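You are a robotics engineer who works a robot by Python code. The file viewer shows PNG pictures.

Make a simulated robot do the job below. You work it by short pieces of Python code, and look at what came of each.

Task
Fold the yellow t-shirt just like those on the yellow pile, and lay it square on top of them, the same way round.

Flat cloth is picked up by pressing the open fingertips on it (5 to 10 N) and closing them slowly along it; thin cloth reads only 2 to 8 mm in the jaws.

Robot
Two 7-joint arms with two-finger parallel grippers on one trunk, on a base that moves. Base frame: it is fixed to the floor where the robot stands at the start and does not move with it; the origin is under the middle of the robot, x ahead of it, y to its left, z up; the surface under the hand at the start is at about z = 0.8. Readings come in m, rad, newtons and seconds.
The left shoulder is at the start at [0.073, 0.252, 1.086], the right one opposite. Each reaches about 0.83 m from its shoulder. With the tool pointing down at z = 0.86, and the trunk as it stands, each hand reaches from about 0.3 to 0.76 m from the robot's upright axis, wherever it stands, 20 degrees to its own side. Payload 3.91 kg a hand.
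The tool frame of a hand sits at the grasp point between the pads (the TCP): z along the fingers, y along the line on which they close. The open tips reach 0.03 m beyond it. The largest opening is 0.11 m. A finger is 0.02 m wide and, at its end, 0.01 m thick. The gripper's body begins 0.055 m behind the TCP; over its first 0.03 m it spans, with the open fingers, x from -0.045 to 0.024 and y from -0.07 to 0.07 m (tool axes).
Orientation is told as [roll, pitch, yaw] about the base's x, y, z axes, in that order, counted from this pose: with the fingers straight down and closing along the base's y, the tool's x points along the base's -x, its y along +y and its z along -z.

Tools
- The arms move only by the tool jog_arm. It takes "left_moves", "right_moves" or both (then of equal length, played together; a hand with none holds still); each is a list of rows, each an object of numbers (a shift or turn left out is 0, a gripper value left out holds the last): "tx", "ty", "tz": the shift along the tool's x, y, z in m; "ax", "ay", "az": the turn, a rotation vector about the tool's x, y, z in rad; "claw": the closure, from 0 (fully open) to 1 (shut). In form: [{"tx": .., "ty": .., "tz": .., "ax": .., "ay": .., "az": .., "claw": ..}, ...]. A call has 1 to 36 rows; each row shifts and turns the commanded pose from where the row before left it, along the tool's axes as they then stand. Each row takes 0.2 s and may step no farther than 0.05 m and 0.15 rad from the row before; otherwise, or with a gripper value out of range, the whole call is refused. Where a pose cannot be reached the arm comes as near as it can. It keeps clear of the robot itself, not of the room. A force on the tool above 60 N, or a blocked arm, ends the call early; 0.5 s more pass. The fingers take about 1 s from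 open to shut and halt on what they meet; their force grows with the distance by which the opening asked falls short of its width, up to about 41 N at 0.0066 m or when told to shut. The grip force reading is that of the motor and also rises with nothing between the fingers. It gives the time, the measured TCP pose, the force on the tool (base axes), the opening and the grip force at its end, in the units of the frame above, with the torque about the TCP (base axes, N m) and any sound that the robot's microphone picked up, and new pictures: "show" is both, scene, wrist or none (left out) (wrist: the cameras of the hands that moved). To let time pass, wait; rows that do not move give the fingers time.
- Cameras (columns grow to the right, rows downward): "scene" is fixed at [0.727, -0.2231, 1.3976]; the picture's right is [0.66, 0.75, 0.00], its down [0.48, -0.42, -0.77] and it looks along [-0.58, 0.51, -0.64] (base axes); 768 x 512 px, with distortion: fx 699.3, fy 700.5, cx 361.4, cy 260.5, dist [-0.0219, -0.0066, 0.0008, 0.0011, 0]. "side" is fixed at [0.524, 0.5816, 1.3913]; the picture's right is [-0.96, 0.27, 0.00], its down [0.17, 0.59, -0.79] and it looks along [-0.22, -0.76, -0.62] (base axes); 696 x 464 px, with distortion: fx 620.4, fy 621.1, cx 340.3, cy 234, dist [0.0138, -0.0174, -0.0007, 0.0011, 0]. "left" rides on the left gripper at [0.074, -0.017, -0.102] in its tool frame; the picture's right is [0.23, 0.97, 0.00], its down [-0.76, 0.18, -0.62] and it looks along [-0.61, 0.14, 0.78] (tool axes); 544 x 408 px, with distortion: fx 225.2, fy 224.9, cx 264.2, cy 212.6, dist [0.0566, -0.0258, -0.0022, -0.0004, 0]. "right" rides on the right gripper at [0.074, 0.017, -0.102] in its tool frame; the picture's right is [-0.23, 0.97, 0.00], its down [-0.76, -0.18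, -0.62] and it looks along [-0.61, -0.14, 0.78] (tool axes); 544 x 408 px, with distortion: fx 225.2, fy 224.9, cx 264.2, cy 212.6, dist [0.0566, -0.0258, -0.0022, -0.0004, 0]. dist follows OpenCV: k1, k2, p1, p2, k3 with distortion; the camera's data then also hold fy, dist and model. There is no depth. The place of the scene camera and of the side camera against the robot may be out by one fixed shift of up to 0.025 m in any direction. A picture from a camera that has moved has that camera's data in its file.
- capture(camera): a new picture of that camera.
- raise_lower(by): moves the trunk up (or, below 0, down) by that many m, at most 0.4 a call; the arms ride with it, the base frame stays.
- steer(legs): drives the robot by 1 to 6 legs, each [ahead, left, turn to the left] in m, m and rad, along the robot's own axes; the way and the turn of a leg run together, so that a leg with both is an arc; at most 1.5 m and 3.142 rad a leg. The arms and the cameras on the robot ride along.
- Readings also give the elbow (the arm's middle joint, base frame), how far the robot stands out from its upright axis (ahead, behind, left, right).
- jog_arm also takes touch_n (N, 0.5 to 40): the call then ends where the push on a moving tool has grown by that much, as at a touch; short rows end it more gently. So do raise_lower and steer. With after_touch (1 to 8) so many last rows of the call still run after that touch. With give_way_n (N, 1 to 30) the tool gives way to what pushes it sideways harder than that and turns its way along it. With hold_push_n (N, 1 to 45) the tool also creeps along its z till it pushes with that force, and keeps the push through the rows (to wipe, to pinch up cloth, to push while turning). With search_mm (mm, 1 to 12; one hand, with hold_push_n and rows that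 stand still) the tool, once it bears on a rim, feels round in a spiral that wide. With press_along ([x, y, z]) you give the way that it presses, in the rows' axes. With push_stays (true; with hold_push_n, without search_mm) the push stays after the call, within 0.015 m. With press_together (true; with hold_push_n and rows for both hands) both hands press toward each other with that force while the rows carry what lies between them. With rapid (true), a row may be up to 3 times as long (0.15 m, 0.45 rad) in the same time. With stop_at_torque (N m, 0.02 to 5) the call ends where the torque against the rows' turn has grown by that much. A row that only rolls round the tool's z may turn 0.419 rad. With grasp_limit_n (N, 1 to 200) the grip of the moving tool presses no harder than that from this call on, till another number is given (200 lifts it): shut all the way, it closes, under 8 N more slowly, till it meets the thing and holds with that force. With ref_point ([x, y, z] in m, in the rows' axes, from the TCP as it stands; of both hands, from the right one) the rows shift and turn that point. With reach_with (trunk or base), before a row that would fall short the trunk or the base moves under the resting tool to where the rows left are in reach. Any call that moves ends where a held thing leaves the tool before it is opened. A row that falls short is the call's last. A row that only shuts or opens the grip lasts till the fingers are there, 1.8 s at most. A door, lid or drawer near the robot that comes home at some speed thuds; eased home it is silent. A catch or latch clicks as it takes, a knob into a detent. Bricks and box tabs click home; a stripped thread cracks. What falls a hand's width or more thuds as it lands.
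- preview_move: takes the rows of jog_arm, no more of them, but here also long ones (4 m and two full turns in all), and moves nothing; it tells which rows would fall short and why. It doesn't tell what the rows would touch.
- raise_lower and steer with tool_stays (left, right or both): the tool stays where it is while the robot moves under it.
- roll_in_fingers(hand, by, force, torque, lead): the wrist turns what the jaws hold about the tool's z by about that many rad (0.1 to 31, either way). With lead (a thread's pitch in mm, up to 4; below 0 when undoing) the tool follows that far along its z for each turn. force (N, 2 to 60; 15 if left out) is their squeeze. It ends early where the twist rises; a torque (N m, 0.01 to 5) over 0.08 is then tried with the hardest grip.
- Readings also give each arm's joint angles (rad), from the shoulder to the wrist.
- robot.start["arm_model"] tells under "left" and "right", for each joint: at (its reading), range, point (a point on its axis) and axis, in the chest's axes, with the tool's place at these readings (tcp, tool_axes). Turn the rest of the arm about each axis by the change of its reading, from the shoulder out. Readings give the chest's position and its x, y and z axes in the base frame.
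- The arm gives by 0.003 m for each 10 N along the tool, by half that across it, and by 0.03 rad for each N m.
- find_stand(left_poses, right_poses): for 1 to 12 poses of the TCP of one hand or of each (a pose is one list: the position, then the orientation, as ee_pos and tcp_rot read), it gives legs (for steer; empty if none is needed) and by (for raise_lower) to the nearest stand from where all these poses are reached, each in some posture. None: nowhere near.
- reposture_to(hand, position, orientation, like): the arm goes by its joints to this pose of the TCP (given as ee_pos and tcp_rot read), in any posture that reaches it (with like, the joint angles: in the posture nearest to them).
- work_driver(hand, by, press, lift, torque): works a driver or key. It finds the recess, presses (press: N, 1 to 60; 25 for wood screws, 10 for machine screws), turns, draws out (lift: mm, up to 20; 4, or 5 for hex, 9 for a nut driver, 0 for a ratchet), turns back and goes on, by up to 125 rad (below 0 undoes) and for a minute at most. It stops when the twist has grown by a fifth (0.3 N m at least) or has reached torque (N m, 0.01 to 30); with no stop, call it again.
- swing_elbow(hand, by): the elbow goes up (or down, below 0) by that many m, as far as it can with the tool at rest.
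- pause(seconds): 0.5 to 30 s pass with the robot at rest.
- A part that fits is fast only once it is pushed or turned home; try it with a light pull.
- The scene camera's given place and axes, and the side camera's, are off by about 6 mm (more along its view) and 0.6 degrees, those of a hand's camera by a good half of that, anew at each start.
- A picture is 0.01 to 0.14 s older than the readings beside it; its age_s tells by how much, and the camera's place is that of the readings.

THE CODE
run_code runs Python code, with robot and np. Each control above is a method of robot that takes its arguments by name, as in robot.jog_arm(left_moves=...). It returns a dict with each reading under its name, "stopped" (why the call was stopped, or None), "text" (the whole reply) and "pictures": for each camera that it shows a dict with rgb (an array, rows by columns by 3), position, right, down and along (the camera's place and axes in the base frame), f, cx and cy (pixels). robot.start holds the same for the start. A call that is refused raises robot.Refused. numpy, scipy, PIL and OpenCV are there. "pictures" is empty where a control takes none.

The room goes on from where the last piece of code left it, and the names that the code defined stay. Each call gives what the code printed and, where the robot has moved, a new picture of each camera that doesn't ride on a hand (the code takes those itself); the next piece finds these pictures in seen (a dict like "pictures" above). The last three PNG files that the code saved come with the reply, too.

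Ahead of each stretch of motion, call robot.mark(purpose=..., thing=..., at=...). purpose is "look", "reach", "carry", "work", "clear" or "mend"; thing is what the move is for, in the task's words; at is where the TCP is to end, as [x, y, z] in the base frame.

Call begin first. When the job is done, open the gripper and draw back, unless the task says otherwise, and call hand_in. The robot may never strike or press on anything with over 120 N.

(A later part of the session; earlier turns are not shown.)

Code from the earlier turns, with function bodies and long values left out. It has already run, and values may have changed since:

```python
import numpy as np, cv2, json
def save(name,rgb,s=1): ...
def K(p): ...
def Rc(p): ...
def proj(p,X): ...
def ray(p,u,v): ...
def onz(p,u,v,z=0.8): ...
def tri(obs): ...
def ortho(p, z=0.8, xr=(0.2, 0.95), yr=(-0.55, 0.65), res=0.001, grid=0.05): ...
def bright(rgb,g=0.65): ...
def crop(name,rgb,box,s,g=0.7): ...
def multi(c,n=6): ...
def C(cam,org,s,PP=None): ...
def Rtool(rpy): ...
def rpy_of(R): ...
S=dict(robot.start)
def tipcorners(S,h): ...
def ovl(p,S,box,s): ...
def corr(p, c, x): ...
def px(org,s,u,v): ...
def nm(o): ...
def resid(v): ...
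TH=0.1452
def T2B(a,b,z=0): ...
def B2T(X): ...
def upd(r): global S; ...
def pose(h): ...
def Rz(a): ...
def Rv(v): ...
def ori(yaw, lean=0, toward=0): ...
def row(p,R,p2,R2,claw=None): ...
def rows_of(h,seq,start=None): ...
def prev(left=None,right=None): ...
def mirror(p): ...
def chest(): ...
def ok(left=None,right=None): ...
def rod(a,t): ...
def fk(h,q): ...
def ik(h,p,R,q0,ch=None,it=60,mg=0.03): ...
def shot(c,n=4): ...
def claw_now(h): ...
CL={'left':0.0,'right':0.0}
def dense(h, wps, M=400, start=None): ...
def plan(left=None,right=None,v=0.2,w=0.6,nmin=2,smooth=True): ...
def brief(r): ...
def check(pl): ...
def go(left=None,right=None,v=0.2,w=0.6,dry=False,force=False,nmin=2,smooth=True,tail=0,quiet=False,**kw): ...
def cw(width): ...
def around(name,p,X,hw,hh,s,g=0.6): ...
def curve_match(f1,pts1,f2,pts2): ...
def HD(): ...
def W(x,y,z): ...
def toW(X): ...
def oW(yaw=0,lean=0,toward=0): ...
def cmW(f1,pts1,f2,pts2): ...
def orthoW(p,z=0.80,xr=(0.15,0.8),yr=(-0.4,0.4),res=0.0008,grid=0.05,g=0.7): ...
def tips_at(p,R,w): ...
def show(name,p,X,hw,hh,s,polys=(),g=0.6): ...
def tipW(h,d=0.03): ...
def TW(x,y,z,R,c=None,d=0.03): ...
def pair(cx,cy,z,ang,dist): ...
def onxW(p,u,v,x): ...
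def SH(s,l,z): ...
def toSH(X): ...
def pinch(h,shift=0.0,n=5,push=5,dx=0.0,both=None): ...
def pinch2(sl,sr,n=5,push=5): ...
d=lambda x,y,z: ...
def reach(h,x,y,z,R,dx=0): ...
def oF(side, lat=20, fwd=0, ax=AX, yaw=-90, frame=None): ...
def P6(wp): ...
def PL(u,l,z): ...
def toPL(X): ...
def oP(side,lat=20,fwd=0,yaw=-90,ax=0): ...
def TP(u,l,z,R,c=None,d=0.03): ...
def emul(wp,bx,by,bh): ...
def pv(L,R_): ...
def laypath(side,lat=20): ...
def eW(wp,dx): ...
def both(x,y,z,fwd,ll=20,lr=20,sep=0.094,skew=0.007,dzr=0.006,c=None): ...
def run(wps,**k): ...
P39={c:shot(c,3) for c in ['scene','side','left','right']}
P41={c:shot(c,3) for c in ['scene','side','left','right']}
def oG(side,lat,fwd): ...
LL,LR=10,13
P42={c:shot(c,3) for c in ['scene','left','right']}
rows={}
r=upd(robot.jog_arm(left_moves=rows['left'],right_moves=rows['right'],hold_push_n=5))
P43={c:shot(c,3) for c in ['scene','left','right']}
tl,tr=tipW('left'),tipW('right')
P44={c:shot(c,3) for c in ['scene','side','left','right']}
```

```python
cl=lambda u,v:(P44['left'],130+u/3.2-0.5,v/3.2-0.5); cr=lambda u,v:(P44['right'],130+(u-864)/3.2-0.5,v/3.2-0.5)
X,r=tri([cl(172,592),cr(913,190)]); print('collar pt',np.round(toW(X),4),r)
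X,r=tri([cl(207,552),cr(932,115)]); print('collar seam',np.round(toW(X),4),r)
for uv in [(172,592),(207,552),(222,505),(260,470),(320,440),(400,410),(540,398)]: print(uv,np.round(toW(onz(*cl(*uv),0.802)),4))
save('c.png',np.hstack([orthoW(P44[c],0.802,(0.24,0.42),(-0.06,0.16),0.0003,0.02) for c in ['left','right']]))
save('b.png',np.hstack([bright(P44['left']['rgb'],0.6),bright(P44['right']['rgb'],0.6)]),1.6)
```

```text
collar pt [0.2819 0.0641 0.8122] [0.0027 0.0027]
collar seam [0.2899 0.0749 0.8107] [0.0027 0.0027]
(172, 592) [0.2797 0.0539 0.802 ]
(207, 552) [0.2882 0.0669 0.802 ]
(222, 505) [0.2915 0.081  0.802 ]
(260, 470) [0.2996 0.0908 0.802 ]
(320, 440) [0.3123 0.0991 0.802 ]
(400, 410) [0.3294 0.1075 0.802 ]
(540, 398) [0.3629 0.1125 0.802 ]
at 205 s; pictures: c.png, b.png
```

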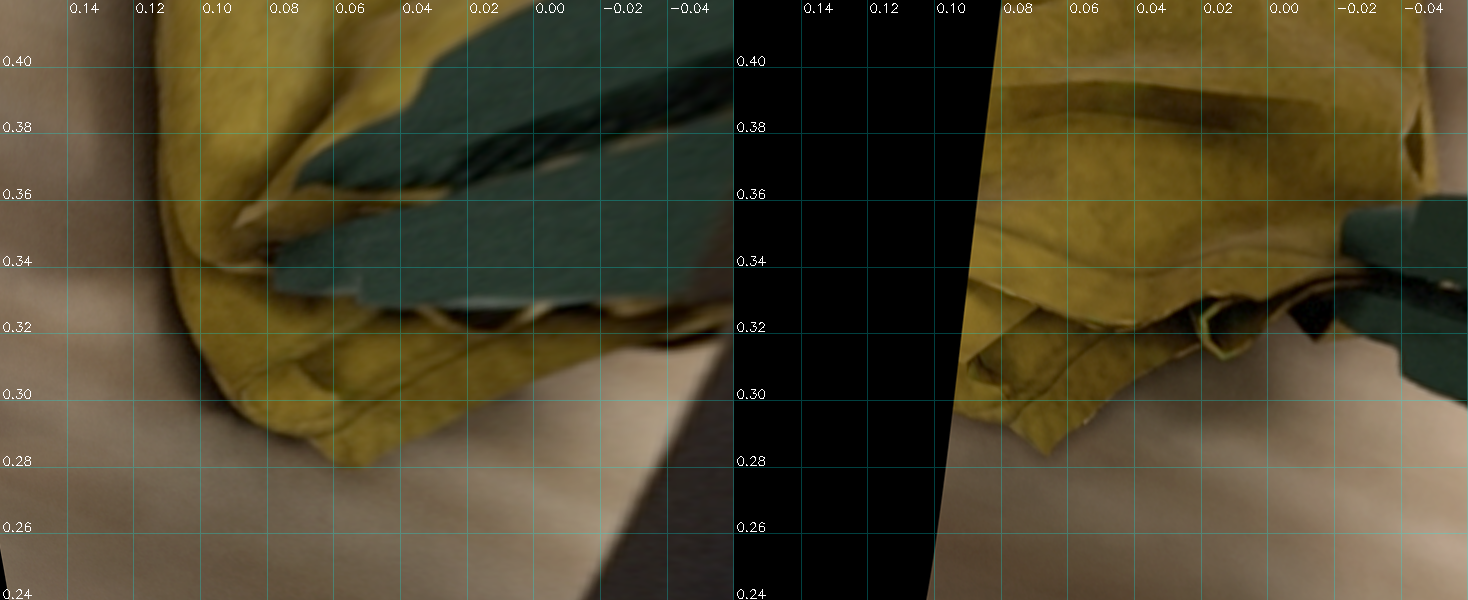

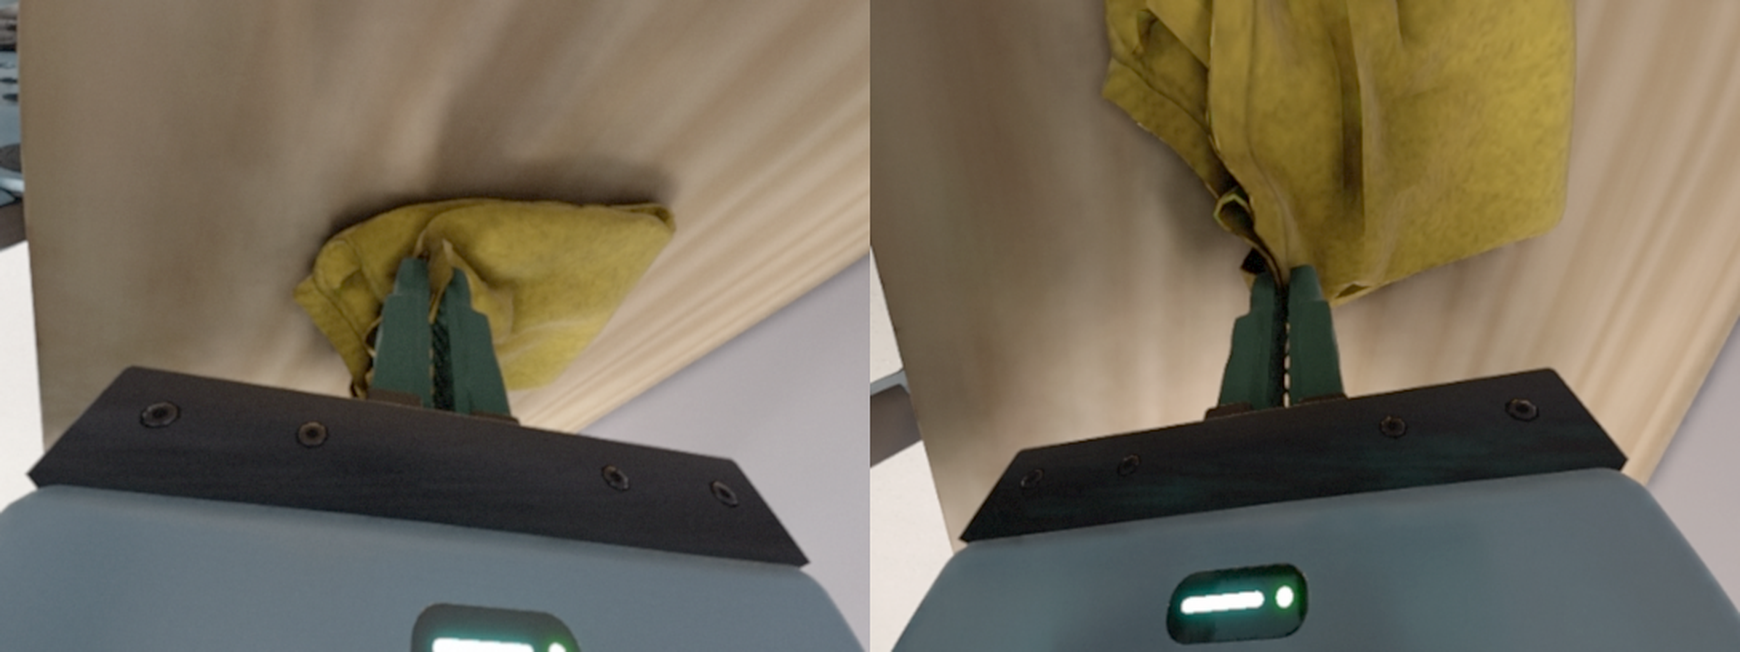

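```python
robot.mark(purpose='mend',thing='folded yellow t-shirt',at=[float(x) for x in TW(0.319,0.081,0.806,oG('left',4,15))[0]])
tr=tipW('right'); print(tr)
Rr=[TW(tr[0]-0.003,tr[1],tr[2]-0.003,oG('right',19,20)),TW(tr[0]-0.003,tr[1],tr[2]-0.003,oG('right',22,20)),TW(tr[0]-0.003,tr[1],tr[2]-0.003,oG('right',23,20)),TW(tr[0]-0.003,tr[1],tr[2]-0.003,oG('right',23,20))]
Lw=[TW(0.321,0.088,0.828,oG('left',7,18),1.0),TW(0.315,0.086,0.829,oG('left',6,15),cw(0.02)),TW(0.299,0.082,0.831,oG('left',5,10),cw(0.052)),TW(0.299,0.081,0.809,oG('left',4,10))]
go(left=Lw,right=Rr,v=0.05,w=0.3,quiet=True)
r=upd(robot.jog_arm(left_moves=[{}]*6,hold_push_n=6)); brief(r)
print(tipW('left'),tipW('right'),r['left_ft_torque'],r['right_ft_torque'])
P45={c:shot(c,3) for c in ['scene','left','right']}
save('b.png',np.hstack([crop(None,P45['left']['rgb'],(130,0,400,280),3.2),crop(None,P45['right']['rgb'],(100,0,370,280),3.2)]))
```

```text
[ 0.3309 -0.0194  0.8486]
t 209.0 stopped: None
left p [0.2972, 0.2523, 0.8346] rpy [  9.8  -3.6 -62.1] F [0.0, -0.2, 4.4] w 0.0517 gf 0.1 q [1.689, 0.585, -1.426, 2.375, 1.084, -1.716, 0.133]
right p [0.3723, 0.1638, 0.8718] rpy [ 21.6  21.7 -53.2] F [-0.5, 0.3, -0.4] w 0.0041 gf 41.2 q [1.972, 0.541, -1.648, 2.372, -2.196, 1.251, 0.271]
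left joints allow a turn about the tool's z of [3.316, -2.967]
[0.2996 0.0802 0.8051] [ 0.3278 -0.0196  0.8459] [0.02, -0.02, 0.01] [-0.07, 0.09, 0.05]
at 209 s; pictures: scene, side, b.png
```

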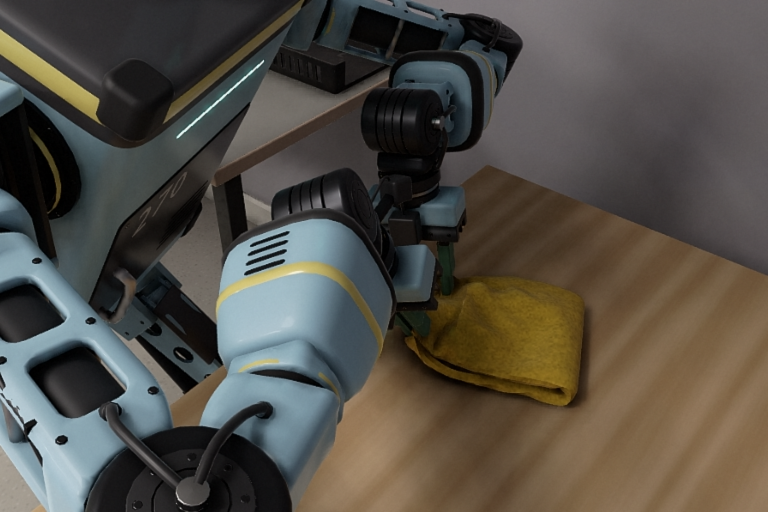

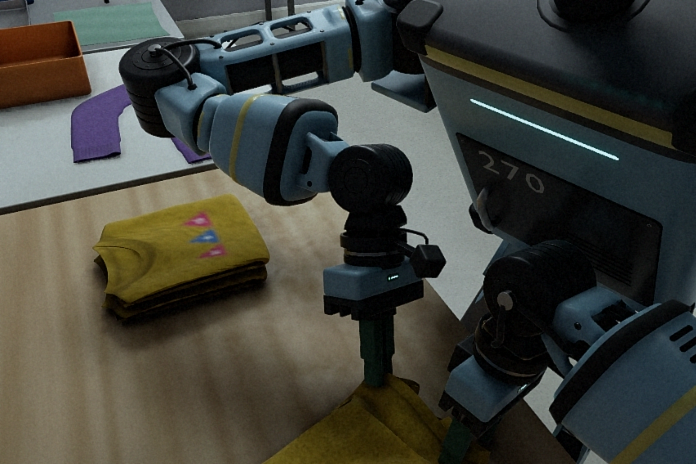

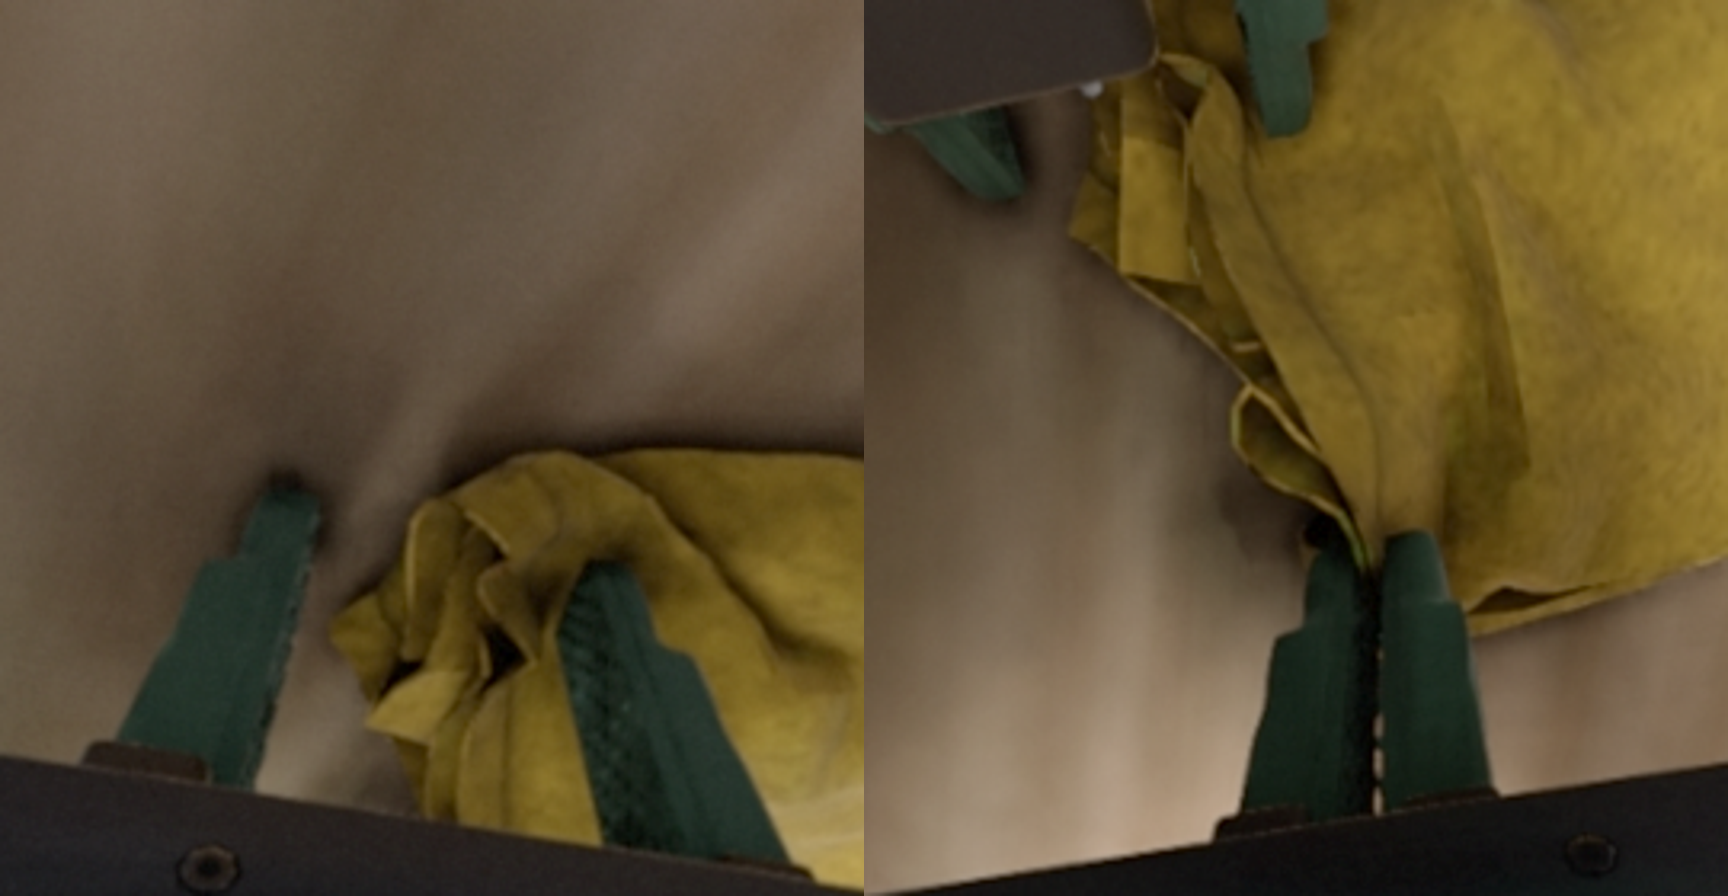

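```python
h='left'; lat=4
t=tipW(h); w0=0.052; th0=np.radians(10)
xf=t[0]+w0/2*np.cos(th0); z0=t[2]-(w0/2+0.008)*np.sin(th0)-0.0008
seq=[]
for w_,th in [(0.047,10.2),(0.041,10.8),(0.035,11.5),(0.029,12.5),(0.023,13.5),(0.017,14.5),(0.011,15),(0.005,15)]:
    a=np.radians(th); ww=max(w_,0.010)
    seq.append(TW(xf-ww/2*np.cos(a),t[1],z0+(ww/2+0.008)*np.sin(a),oG(h,lat,th),cw(w_)))
rw=rows_of(h,seq)+[{'claw':1.0},{'claw':1.0}]
r=upd(robot.jog_arm(left_moves=rw,hold_push_n=6)); CL['left']=1.0; brief(r); gripL=tipW('left'); print(gripL)
P46={c:shot(c,2) for c in ['left','right']}
save('a.png',np.hstack([crop(None,P46['left']['rgb'],(130,0,400,280),3.2),crop(None,P46['right']['rgb'],(100,0,370,280),3.2)]))
```

```text
t 211.7 stopped: None
left p [0.3121, 0.2615, 0.836] rpy [ 15.3  -3.8 -63. ] F [-0.6, -0.3, 6.7] w 0.0063 gf 24.5 q [1.698, 0.597, -1.443, 2.377, 0.986, -1.702, 0.105]
right p [0.3722, 0.1637, 0.8718] rpy [ 21.6  21.7 -53.2] F [0.0, 0.5, -0.1] w 0.0041 gf 41.2 q [1.972, 0.541, -1.648, 2.372, -2.196, 1.251, 0.271]
left joints allow a turn about the tool's z of [3.84, -3.142]
[0.3198 0.081  0.8071]
at 212 s; pictures: scene, side, a.png
```

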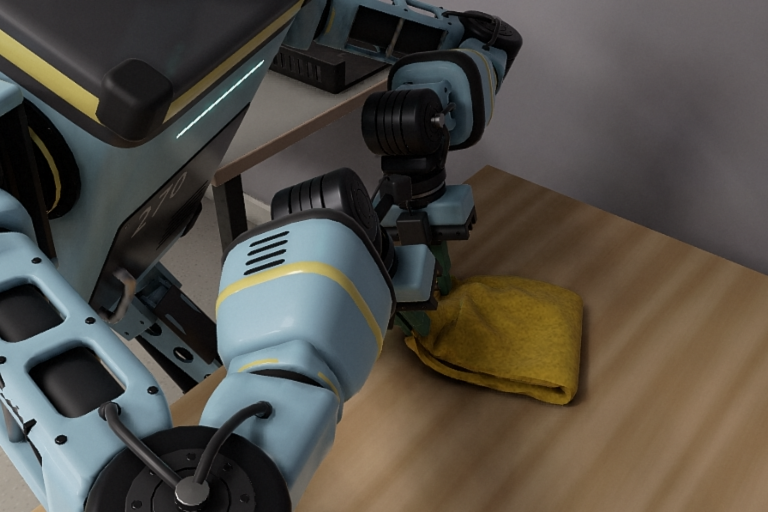

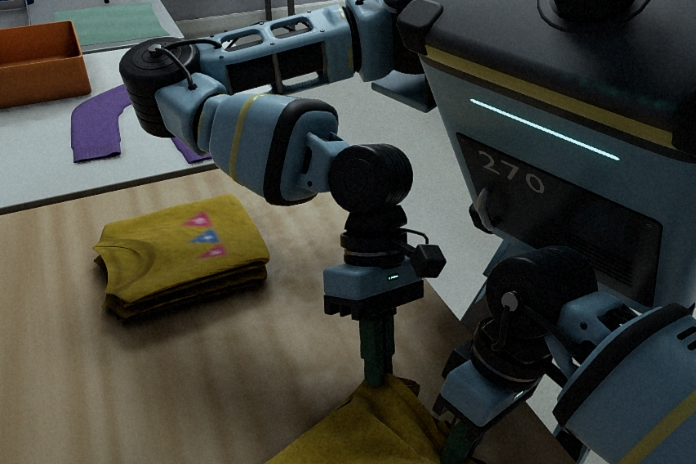

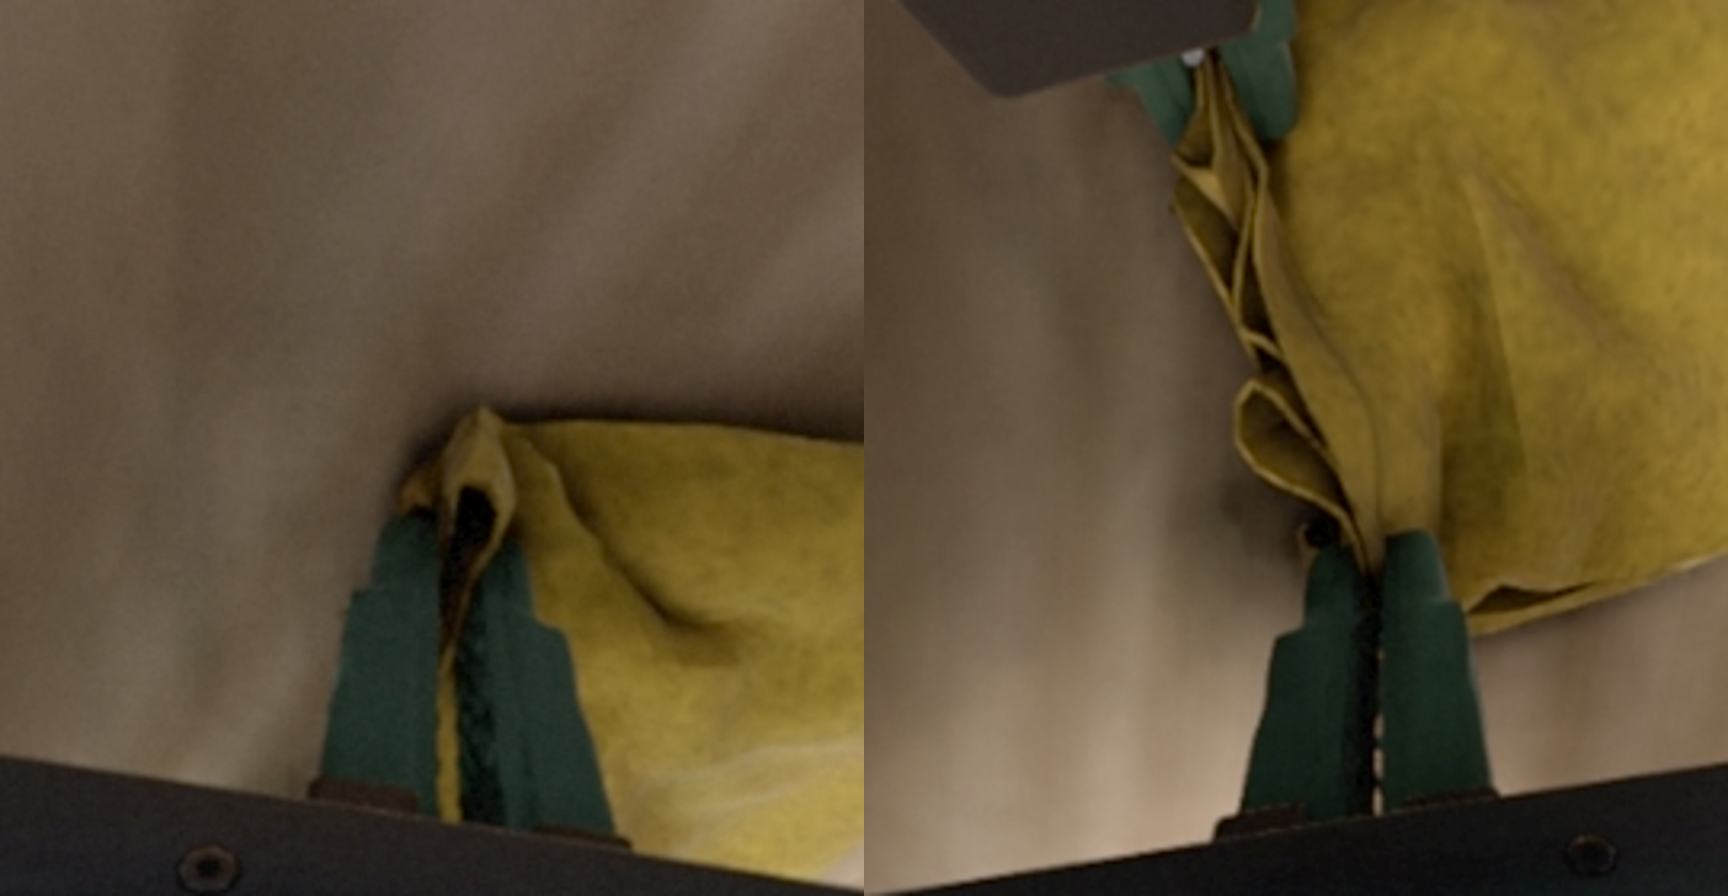

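```python
SEP=0.108
def bothP(u,l,z,fwd,ll=13,lr=17,sep=SEP,dzr=0.004,c=None,skew=0.0):
    return TP(u+skew/2,l+sep/2,z,oP('left',ll,fwd),c),TP(u-skew/2,l-sep/2,z+dzr,oP('right',lr,fwd),c)
def bothW(x,y,z,fwd,ll,lr,sep=SEP,dzr=0.004):
    return TW(x,y+sep/2,z,oG('left',ll,fwd)),TW(x,y-sep/2,z+dzr,oG('right',lr,fwd))
lift=[bothW(0.335,0.033,0.865,18,8,21),bothW(0.365,0.033,0.945,14,11,19),bothW(0.405,0.03,1.01,8,13,17),bothW(0.42,0.025,1.06,3,13,17)]
lay=[bothP(-0.005,0,1.05,3),bothP(0.0,0,1.015,0),bothP(0.07,0,0.99,-12),bothP(0.14,0,0.93,-22),bothP(0.172,0,0.855,-27),bothP(0.21,0,0.88,-20)]
for (a,b,hd) in [(0.12,0.04,-20),(0.12,0.04,-15),(0.10,0.03,-15),(0.10,0.02,-12),(0.09,0.03,-15),(0.08,0.02,-12),(0.08,0.02,-17)]:
    bx,by=T2B(a,b,0)[:2]; bh=TH+np.radians(hd)
    r=pv([w[0] for w in lift]+[emul(w[0],bx,by,bh) for w in lay],[w[1] for w in lift]+[emul(w[1],bx,by,bh) for w in lay]); print((a,b,hd),r['text'][:330],'\n')
print(B2T(*S['robot x, y, heading'][:2]) if B2T.__code__.co_argcount>1 else B2T(np.r_[S['robot x, y, heading'][:2],0]),S['robot x, y, heading'],S['stands out'],S['chest position'])
save('a.png',np.hstack([bright(P41['left']['rgb'],0.6),bright(P39['right']['rgb'],0.6)]),1.6)
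```

```text
(0.12, 0.04, -20) every row is in reach 

(0.12, 0.04, -15) every row is in reach 

(0.1, 0.03, -15) every row is in reach 

(0.1, 0.02, -12) every row is in reach 

(0.09, 0.03, -15) every row is in reach 

(0.08, 0.02, -12) every row is in reach 

(0.08, 0.02, -17) right hand would fall short: row 10 (row 10: the arm is stretched; short by 0.02 m and 0.052 rad; the last pose is in reach with the trunk moved by -0.05 m; with reach_with the robot looks for a place from which the rows are in reach) 

[ 0.0327 -0.0087  0.    ] [0.0336, -0.0039, 0.497] [0.44, 0.31, 0.48, 0.46] [0.0801, 0.0268, 1.0992]
at 212 s; pictures: scene, side, a.png
```

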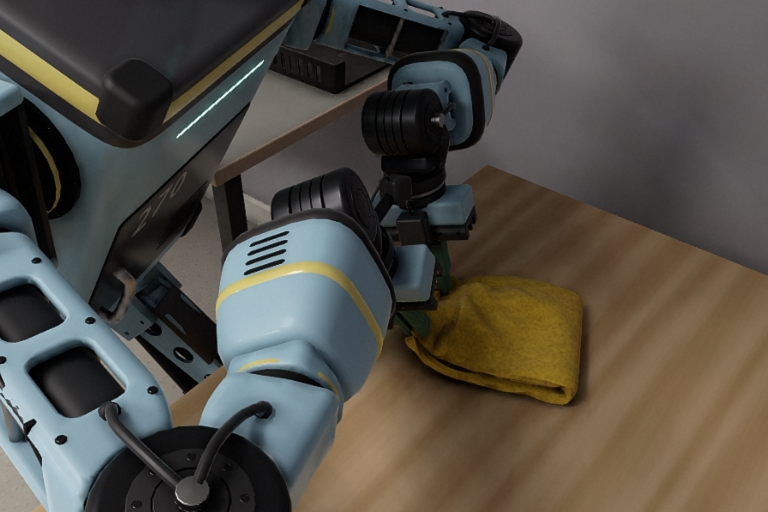

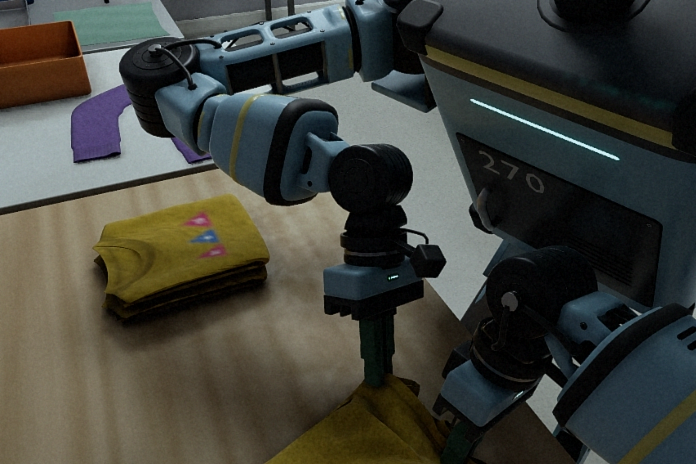

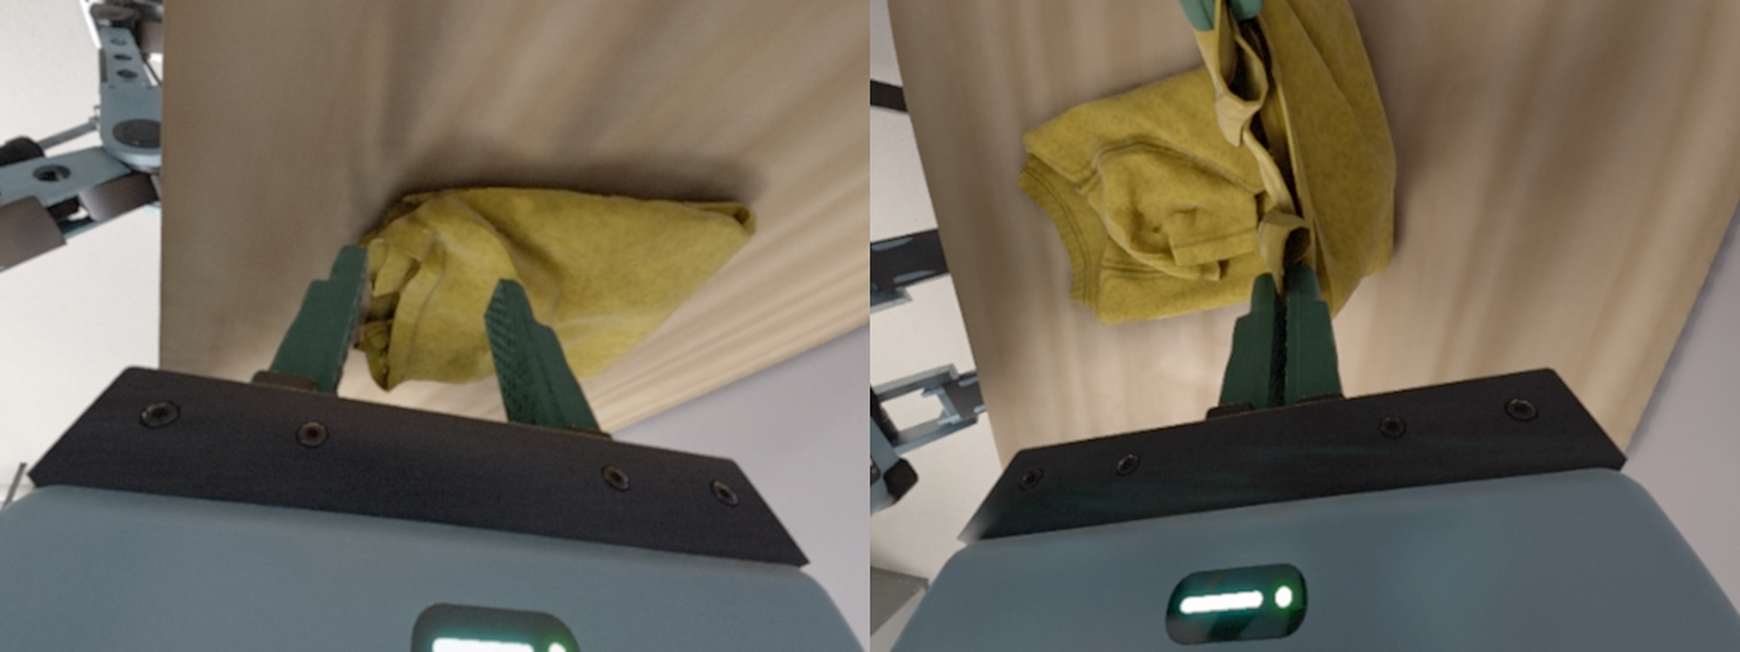

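```python
robot.mark(purpose='carry',thing='folded yellow t-shirt',at=[float(x) for x in bothP(0.172,0,0.855,-27)[0][0]])
run(lift,v=0.13,w=0.4)
print(tipW('left'),tipW('right'))
P47={c:shot(c,3) for c in ['scene','side','left','right']}
save('b.png',np.hstack([bright(P47['left']['rgb'],0.6),bright(P47['right']['rgb'],0.6)]),1.6)
show('a.png',P47['scene'],W(0.42,0.03,0.93),150,130,3.5)
show('c.png',P47['side'],W(0.42,0.03,0.93),150,130,3.5)
```

```text
t 214.7 stopped: None
left p [0.4039, 0.3151, 1.0863] rpy [  3.1 -13.  -62.2] F [-0.4, 0.0, 0.0] w 0.0054 gf 40.5 q [2.224, 0.543, -1.155, 1.785, 1.796, -1.775, -0.262]
right p [0.4634, 0.2064, 1.0919] rpy [  3.3  17.1 -60.6] F [-0.7, 0.4, -0.3] w 0.0041 gf 41.3 q [2.349, 0.41, -1.318, 1.696, -1.281, 1.576, -0.218]
left joints allow a turn about the tool's z of [2.618, -3.316]
right joints allow a turn about the tool's z of [3.491, -2.793]
[0.4198 0.0798 1.0571] [ 0.4204 -0.0285  1.0633]
at 216 s; pictures: scene, side, b.png, a.png, c.png
```

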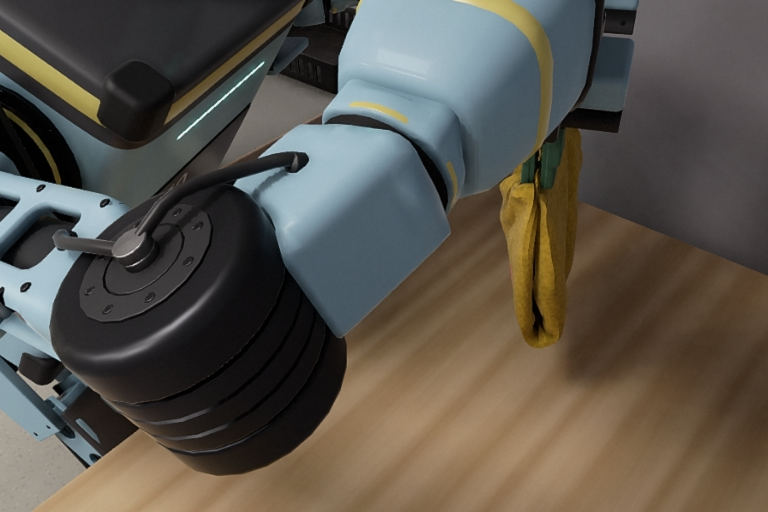

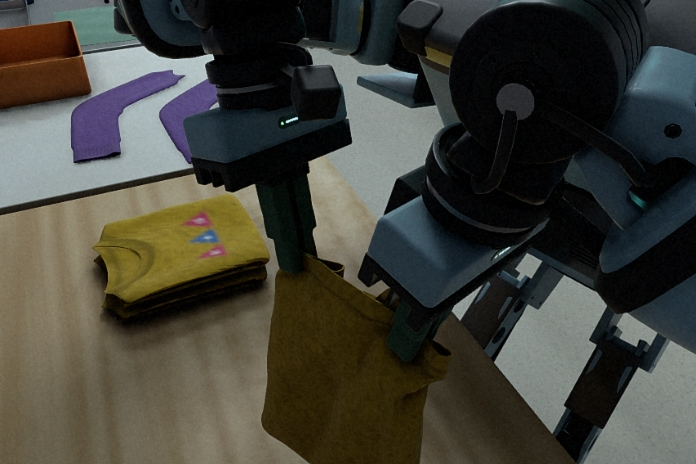

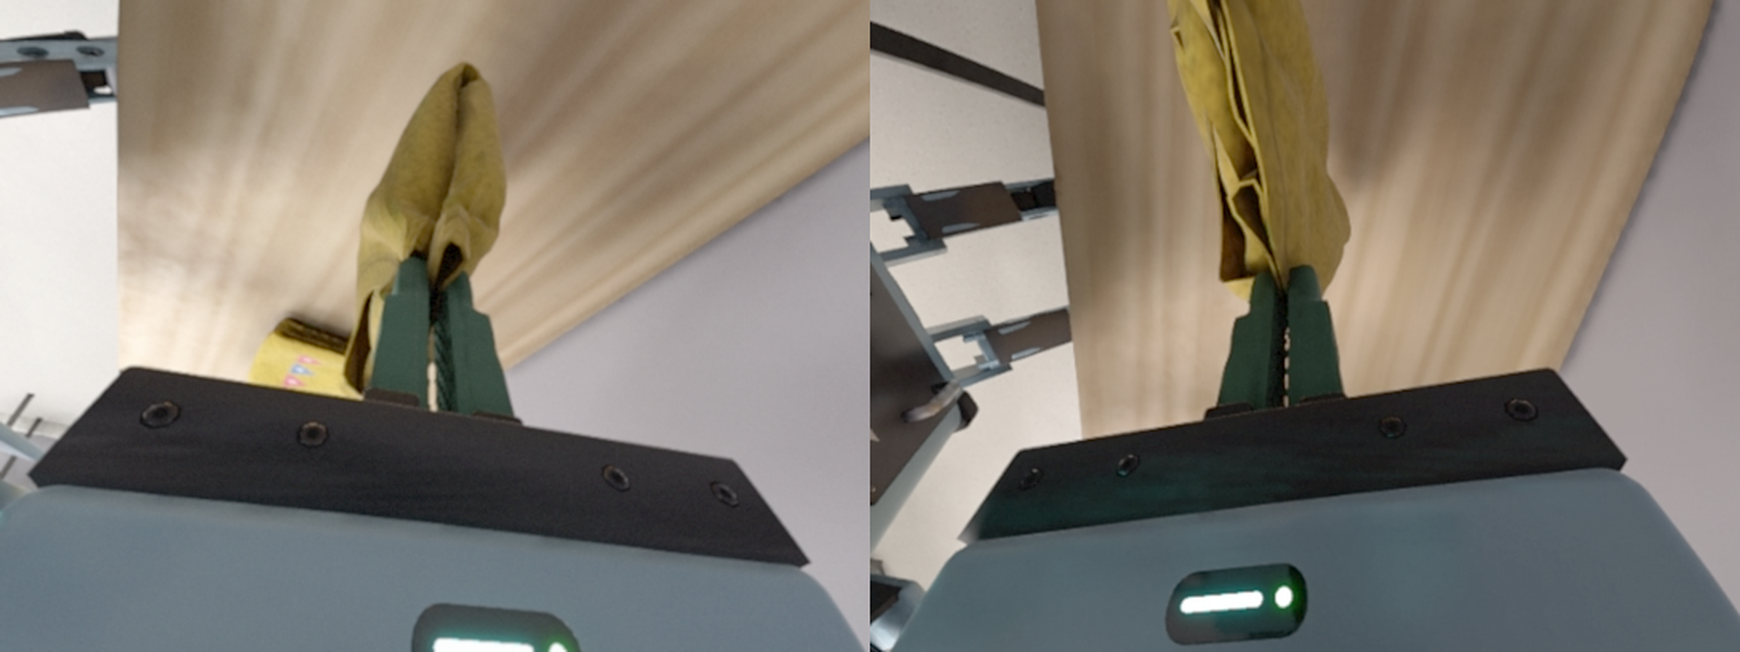

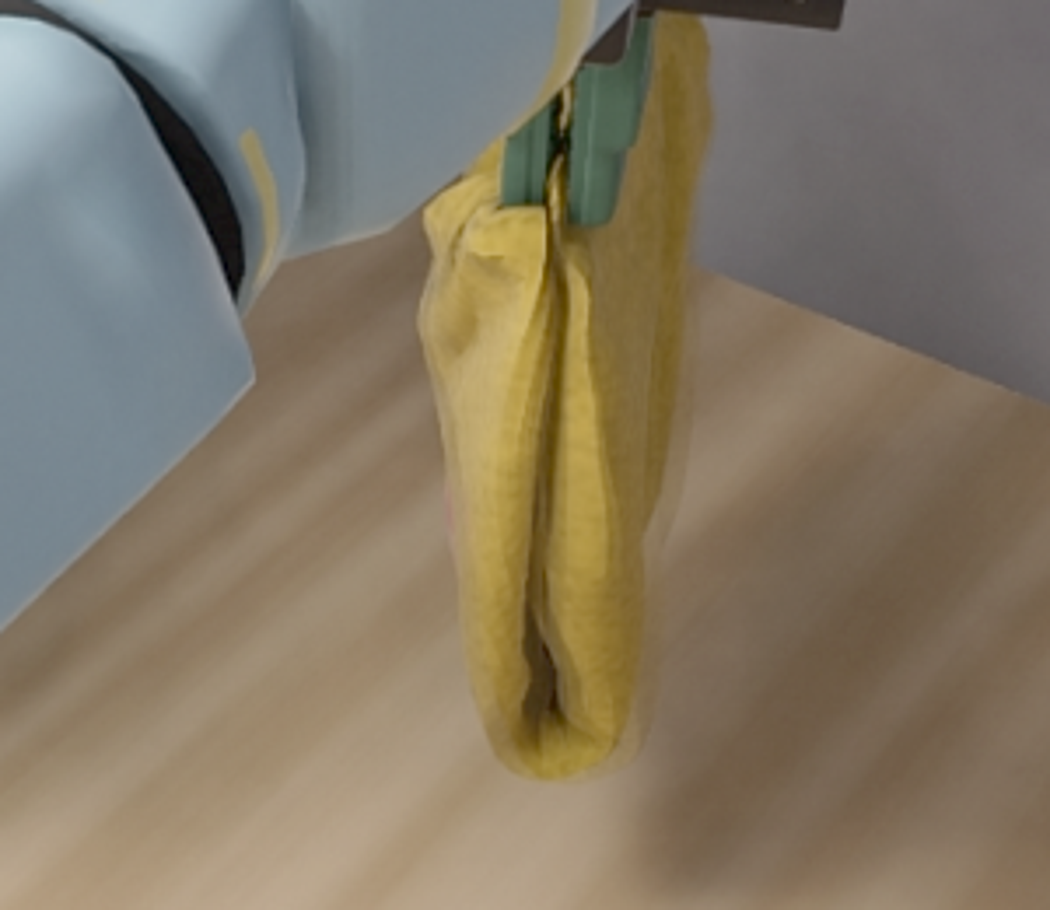

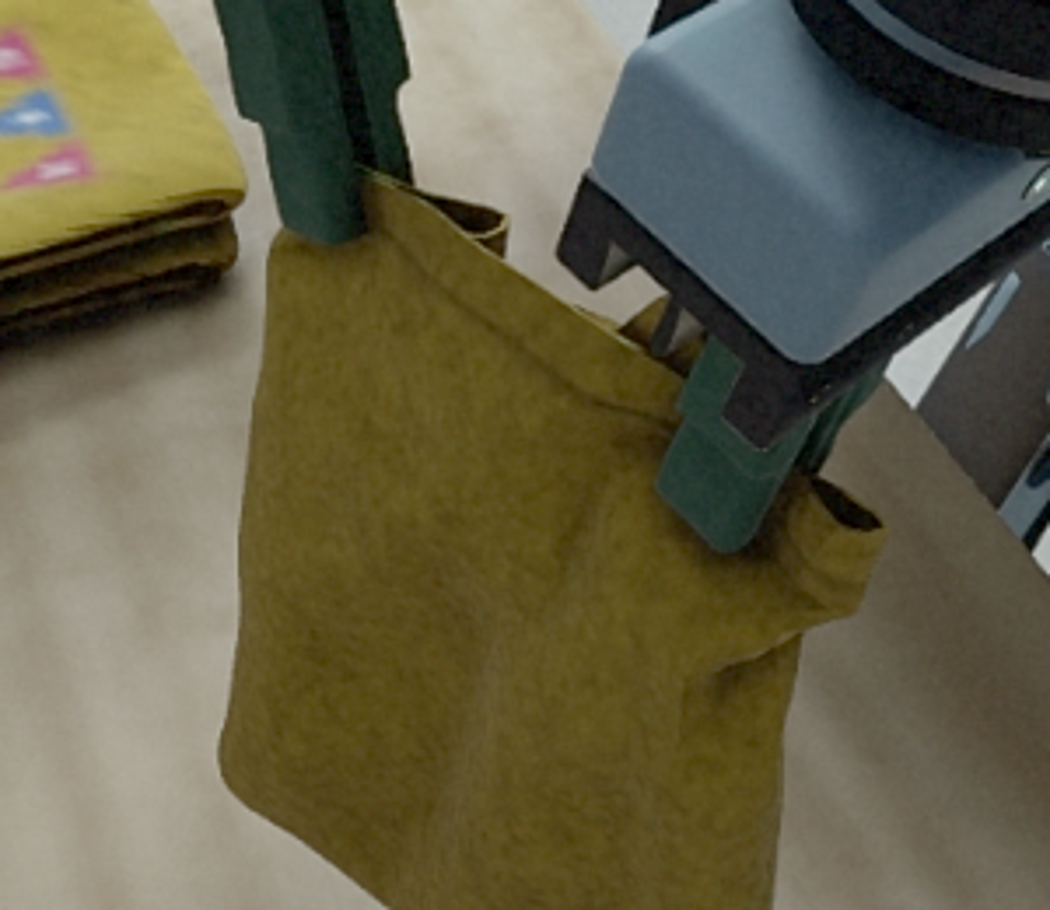

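```python
P48={c:shot(c,3) for c in ['scene','side','left','right']}
ms=show('a.png',P48['scene'],W(0.42,0.03,0.93),150,130,3.5)
md=show('c.png',P48['side'],W(0.42,0.03,0.93),150,130,3.5)
ml=show('b.png',P48['left'],W(0.42,0.11,0.92),100,80,5)
X,r=tri([ms(548,775),md(228,785)]); print('right corner',np.round(toW(X),4),r)
print(np.round(toW(onxW(P48['left'],465/1.6,62/1.6,0.42)),4) if onxW.__code__.co_argcount==4 else None)
```

```text
right corner [ 0.4523 -0.0414  0.8736] [0.0081 0.0081]
[ 0.3469 -0.079   0.9896]
at 216 s; pictures: a.png, c.png, b.png
```

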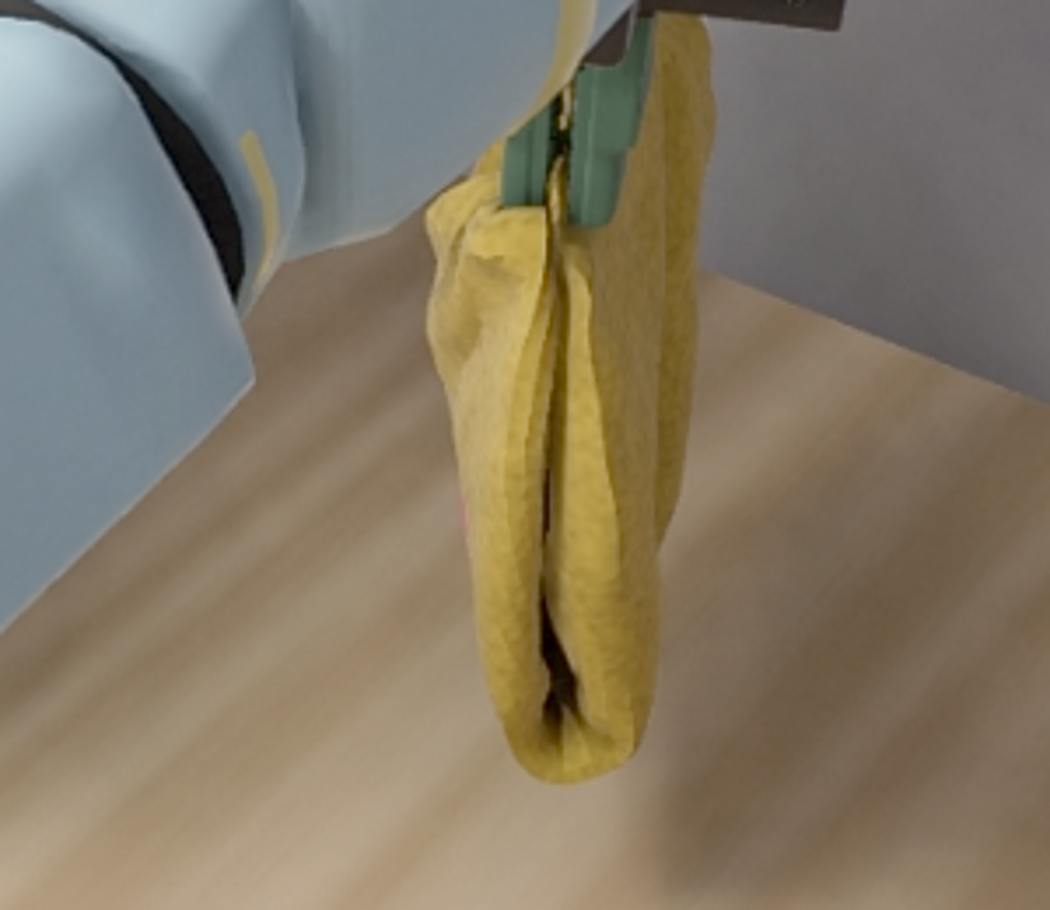

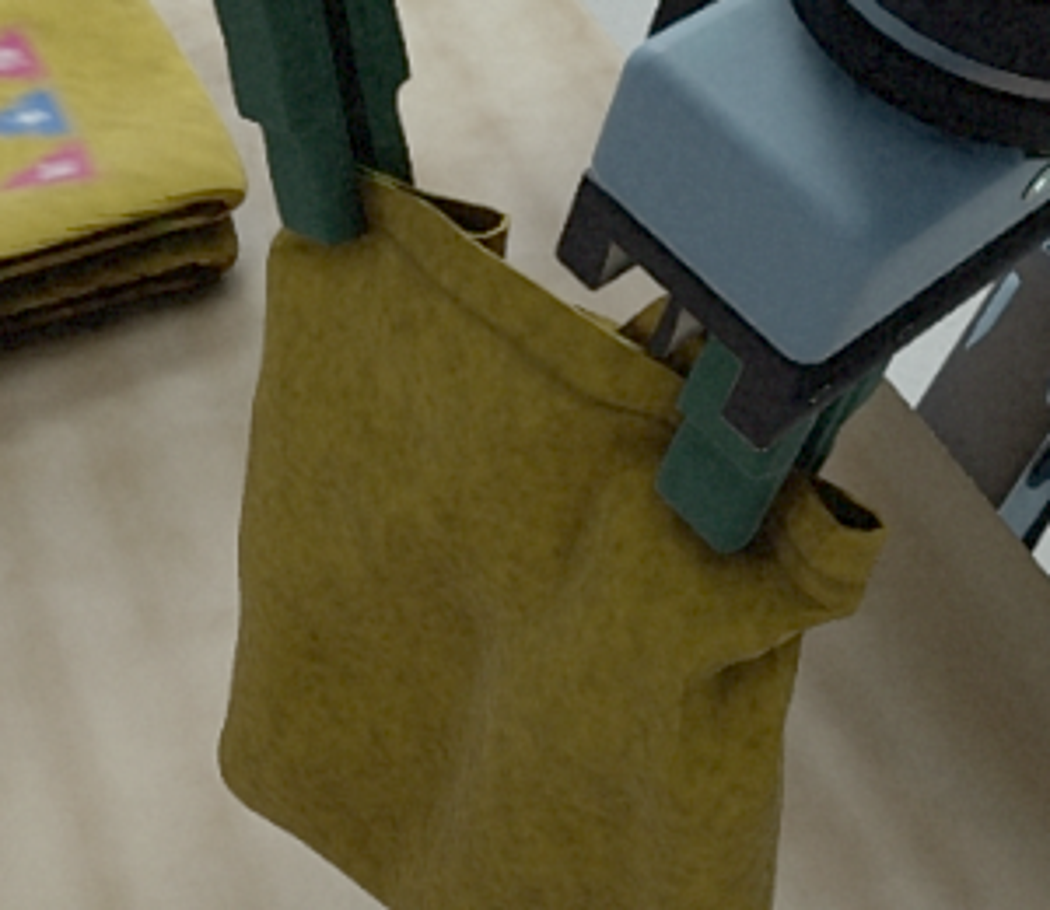

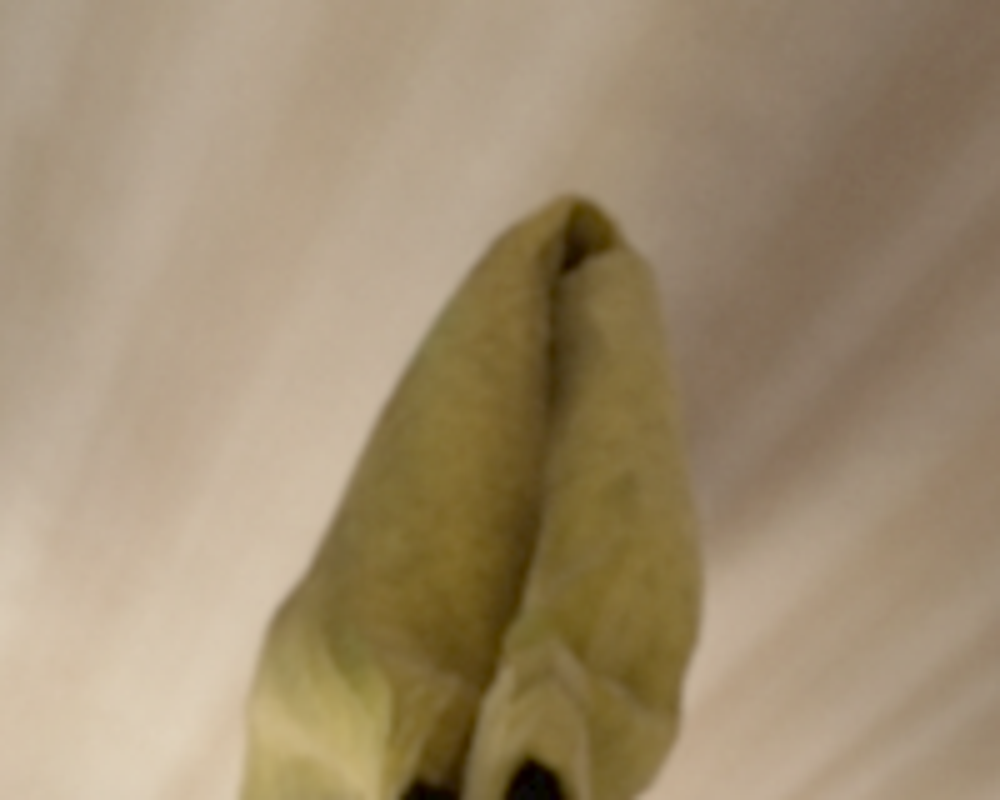

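```python
print(np.round(toW(onz(*ml(575,195),0.873)),4),np.round(toW(onz(*ms(565,783),0.873)),4))
r=upd(robot.steer(legs=[[0.075,0.03,-0.595]])); print(r['stopped'],r['time'],r['robot x, y, heading'],np.round(B2T(np.r_[r['robot x, y, heading'][:2],0]),4),np.degrees(r['robot x, y, heading'][2]-TH))
def tipP(h,d=0.03):
    p,R=pose(h); return np.round(toPL(p+d*R[:,2]),4)
print(tipP('left'),tipP('right'),S['left_gripper_width'],S['right_gripper_width'])
if not r['stopped']:
    run([bothP(-0.008,0.002,1.048,0)],v=0.12,w=0.35)
    print(tipP('left'),tipP('right'))
P49={c:shot(c,2) for c in ['scene','side','left','right']}
save('b.png',np.hstack([bright(P49['left']['rgb'],0.6),bright(P49['right']['rgb'],0.6)]),1.6)
```

```text
[0.4367 0.1067 0.873 ] [ 0.4497 -0.0386  0.873 ]
None 218.2 [0.0967, 0.0447, -0.096] [0.1022 0.0302 0.    ] -13.819742018555456
[0.1622 0.2112 1.0576] [0.1314 0.1069 1.0641] 0.0053 0.004
t 221.7 stopped: None
left p [0.4426, -0.0892, 1.0768] rpy [  0.1 -13.1 -79.5] F [-0.1, 0.2, 0.1] w 0.0053 gf 41.0 q [2.339, 0.035, -1.253, 1.796, 1.761, -1.632, 0.532]
right p [0.4659, -0.2107, 1.0805] rpy [  0.1  17.1 -79.7] F [-0.1, 0.5, -0.1] w 0.0041 gf 40.5 q [2.248, 0.993, -1.164, 2.079, -1.037, 1.742, -0.62]
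left joints allow a turn about the tool's z of [3.491, -2.793]
right joints allow a turn about the tool's z of [3.84, -2.443]
[-0.0081  0.0555  1.0476] [-0.0073 -0.0526  1.0518]
at 223 s; pictures: scene, side, b.png
```

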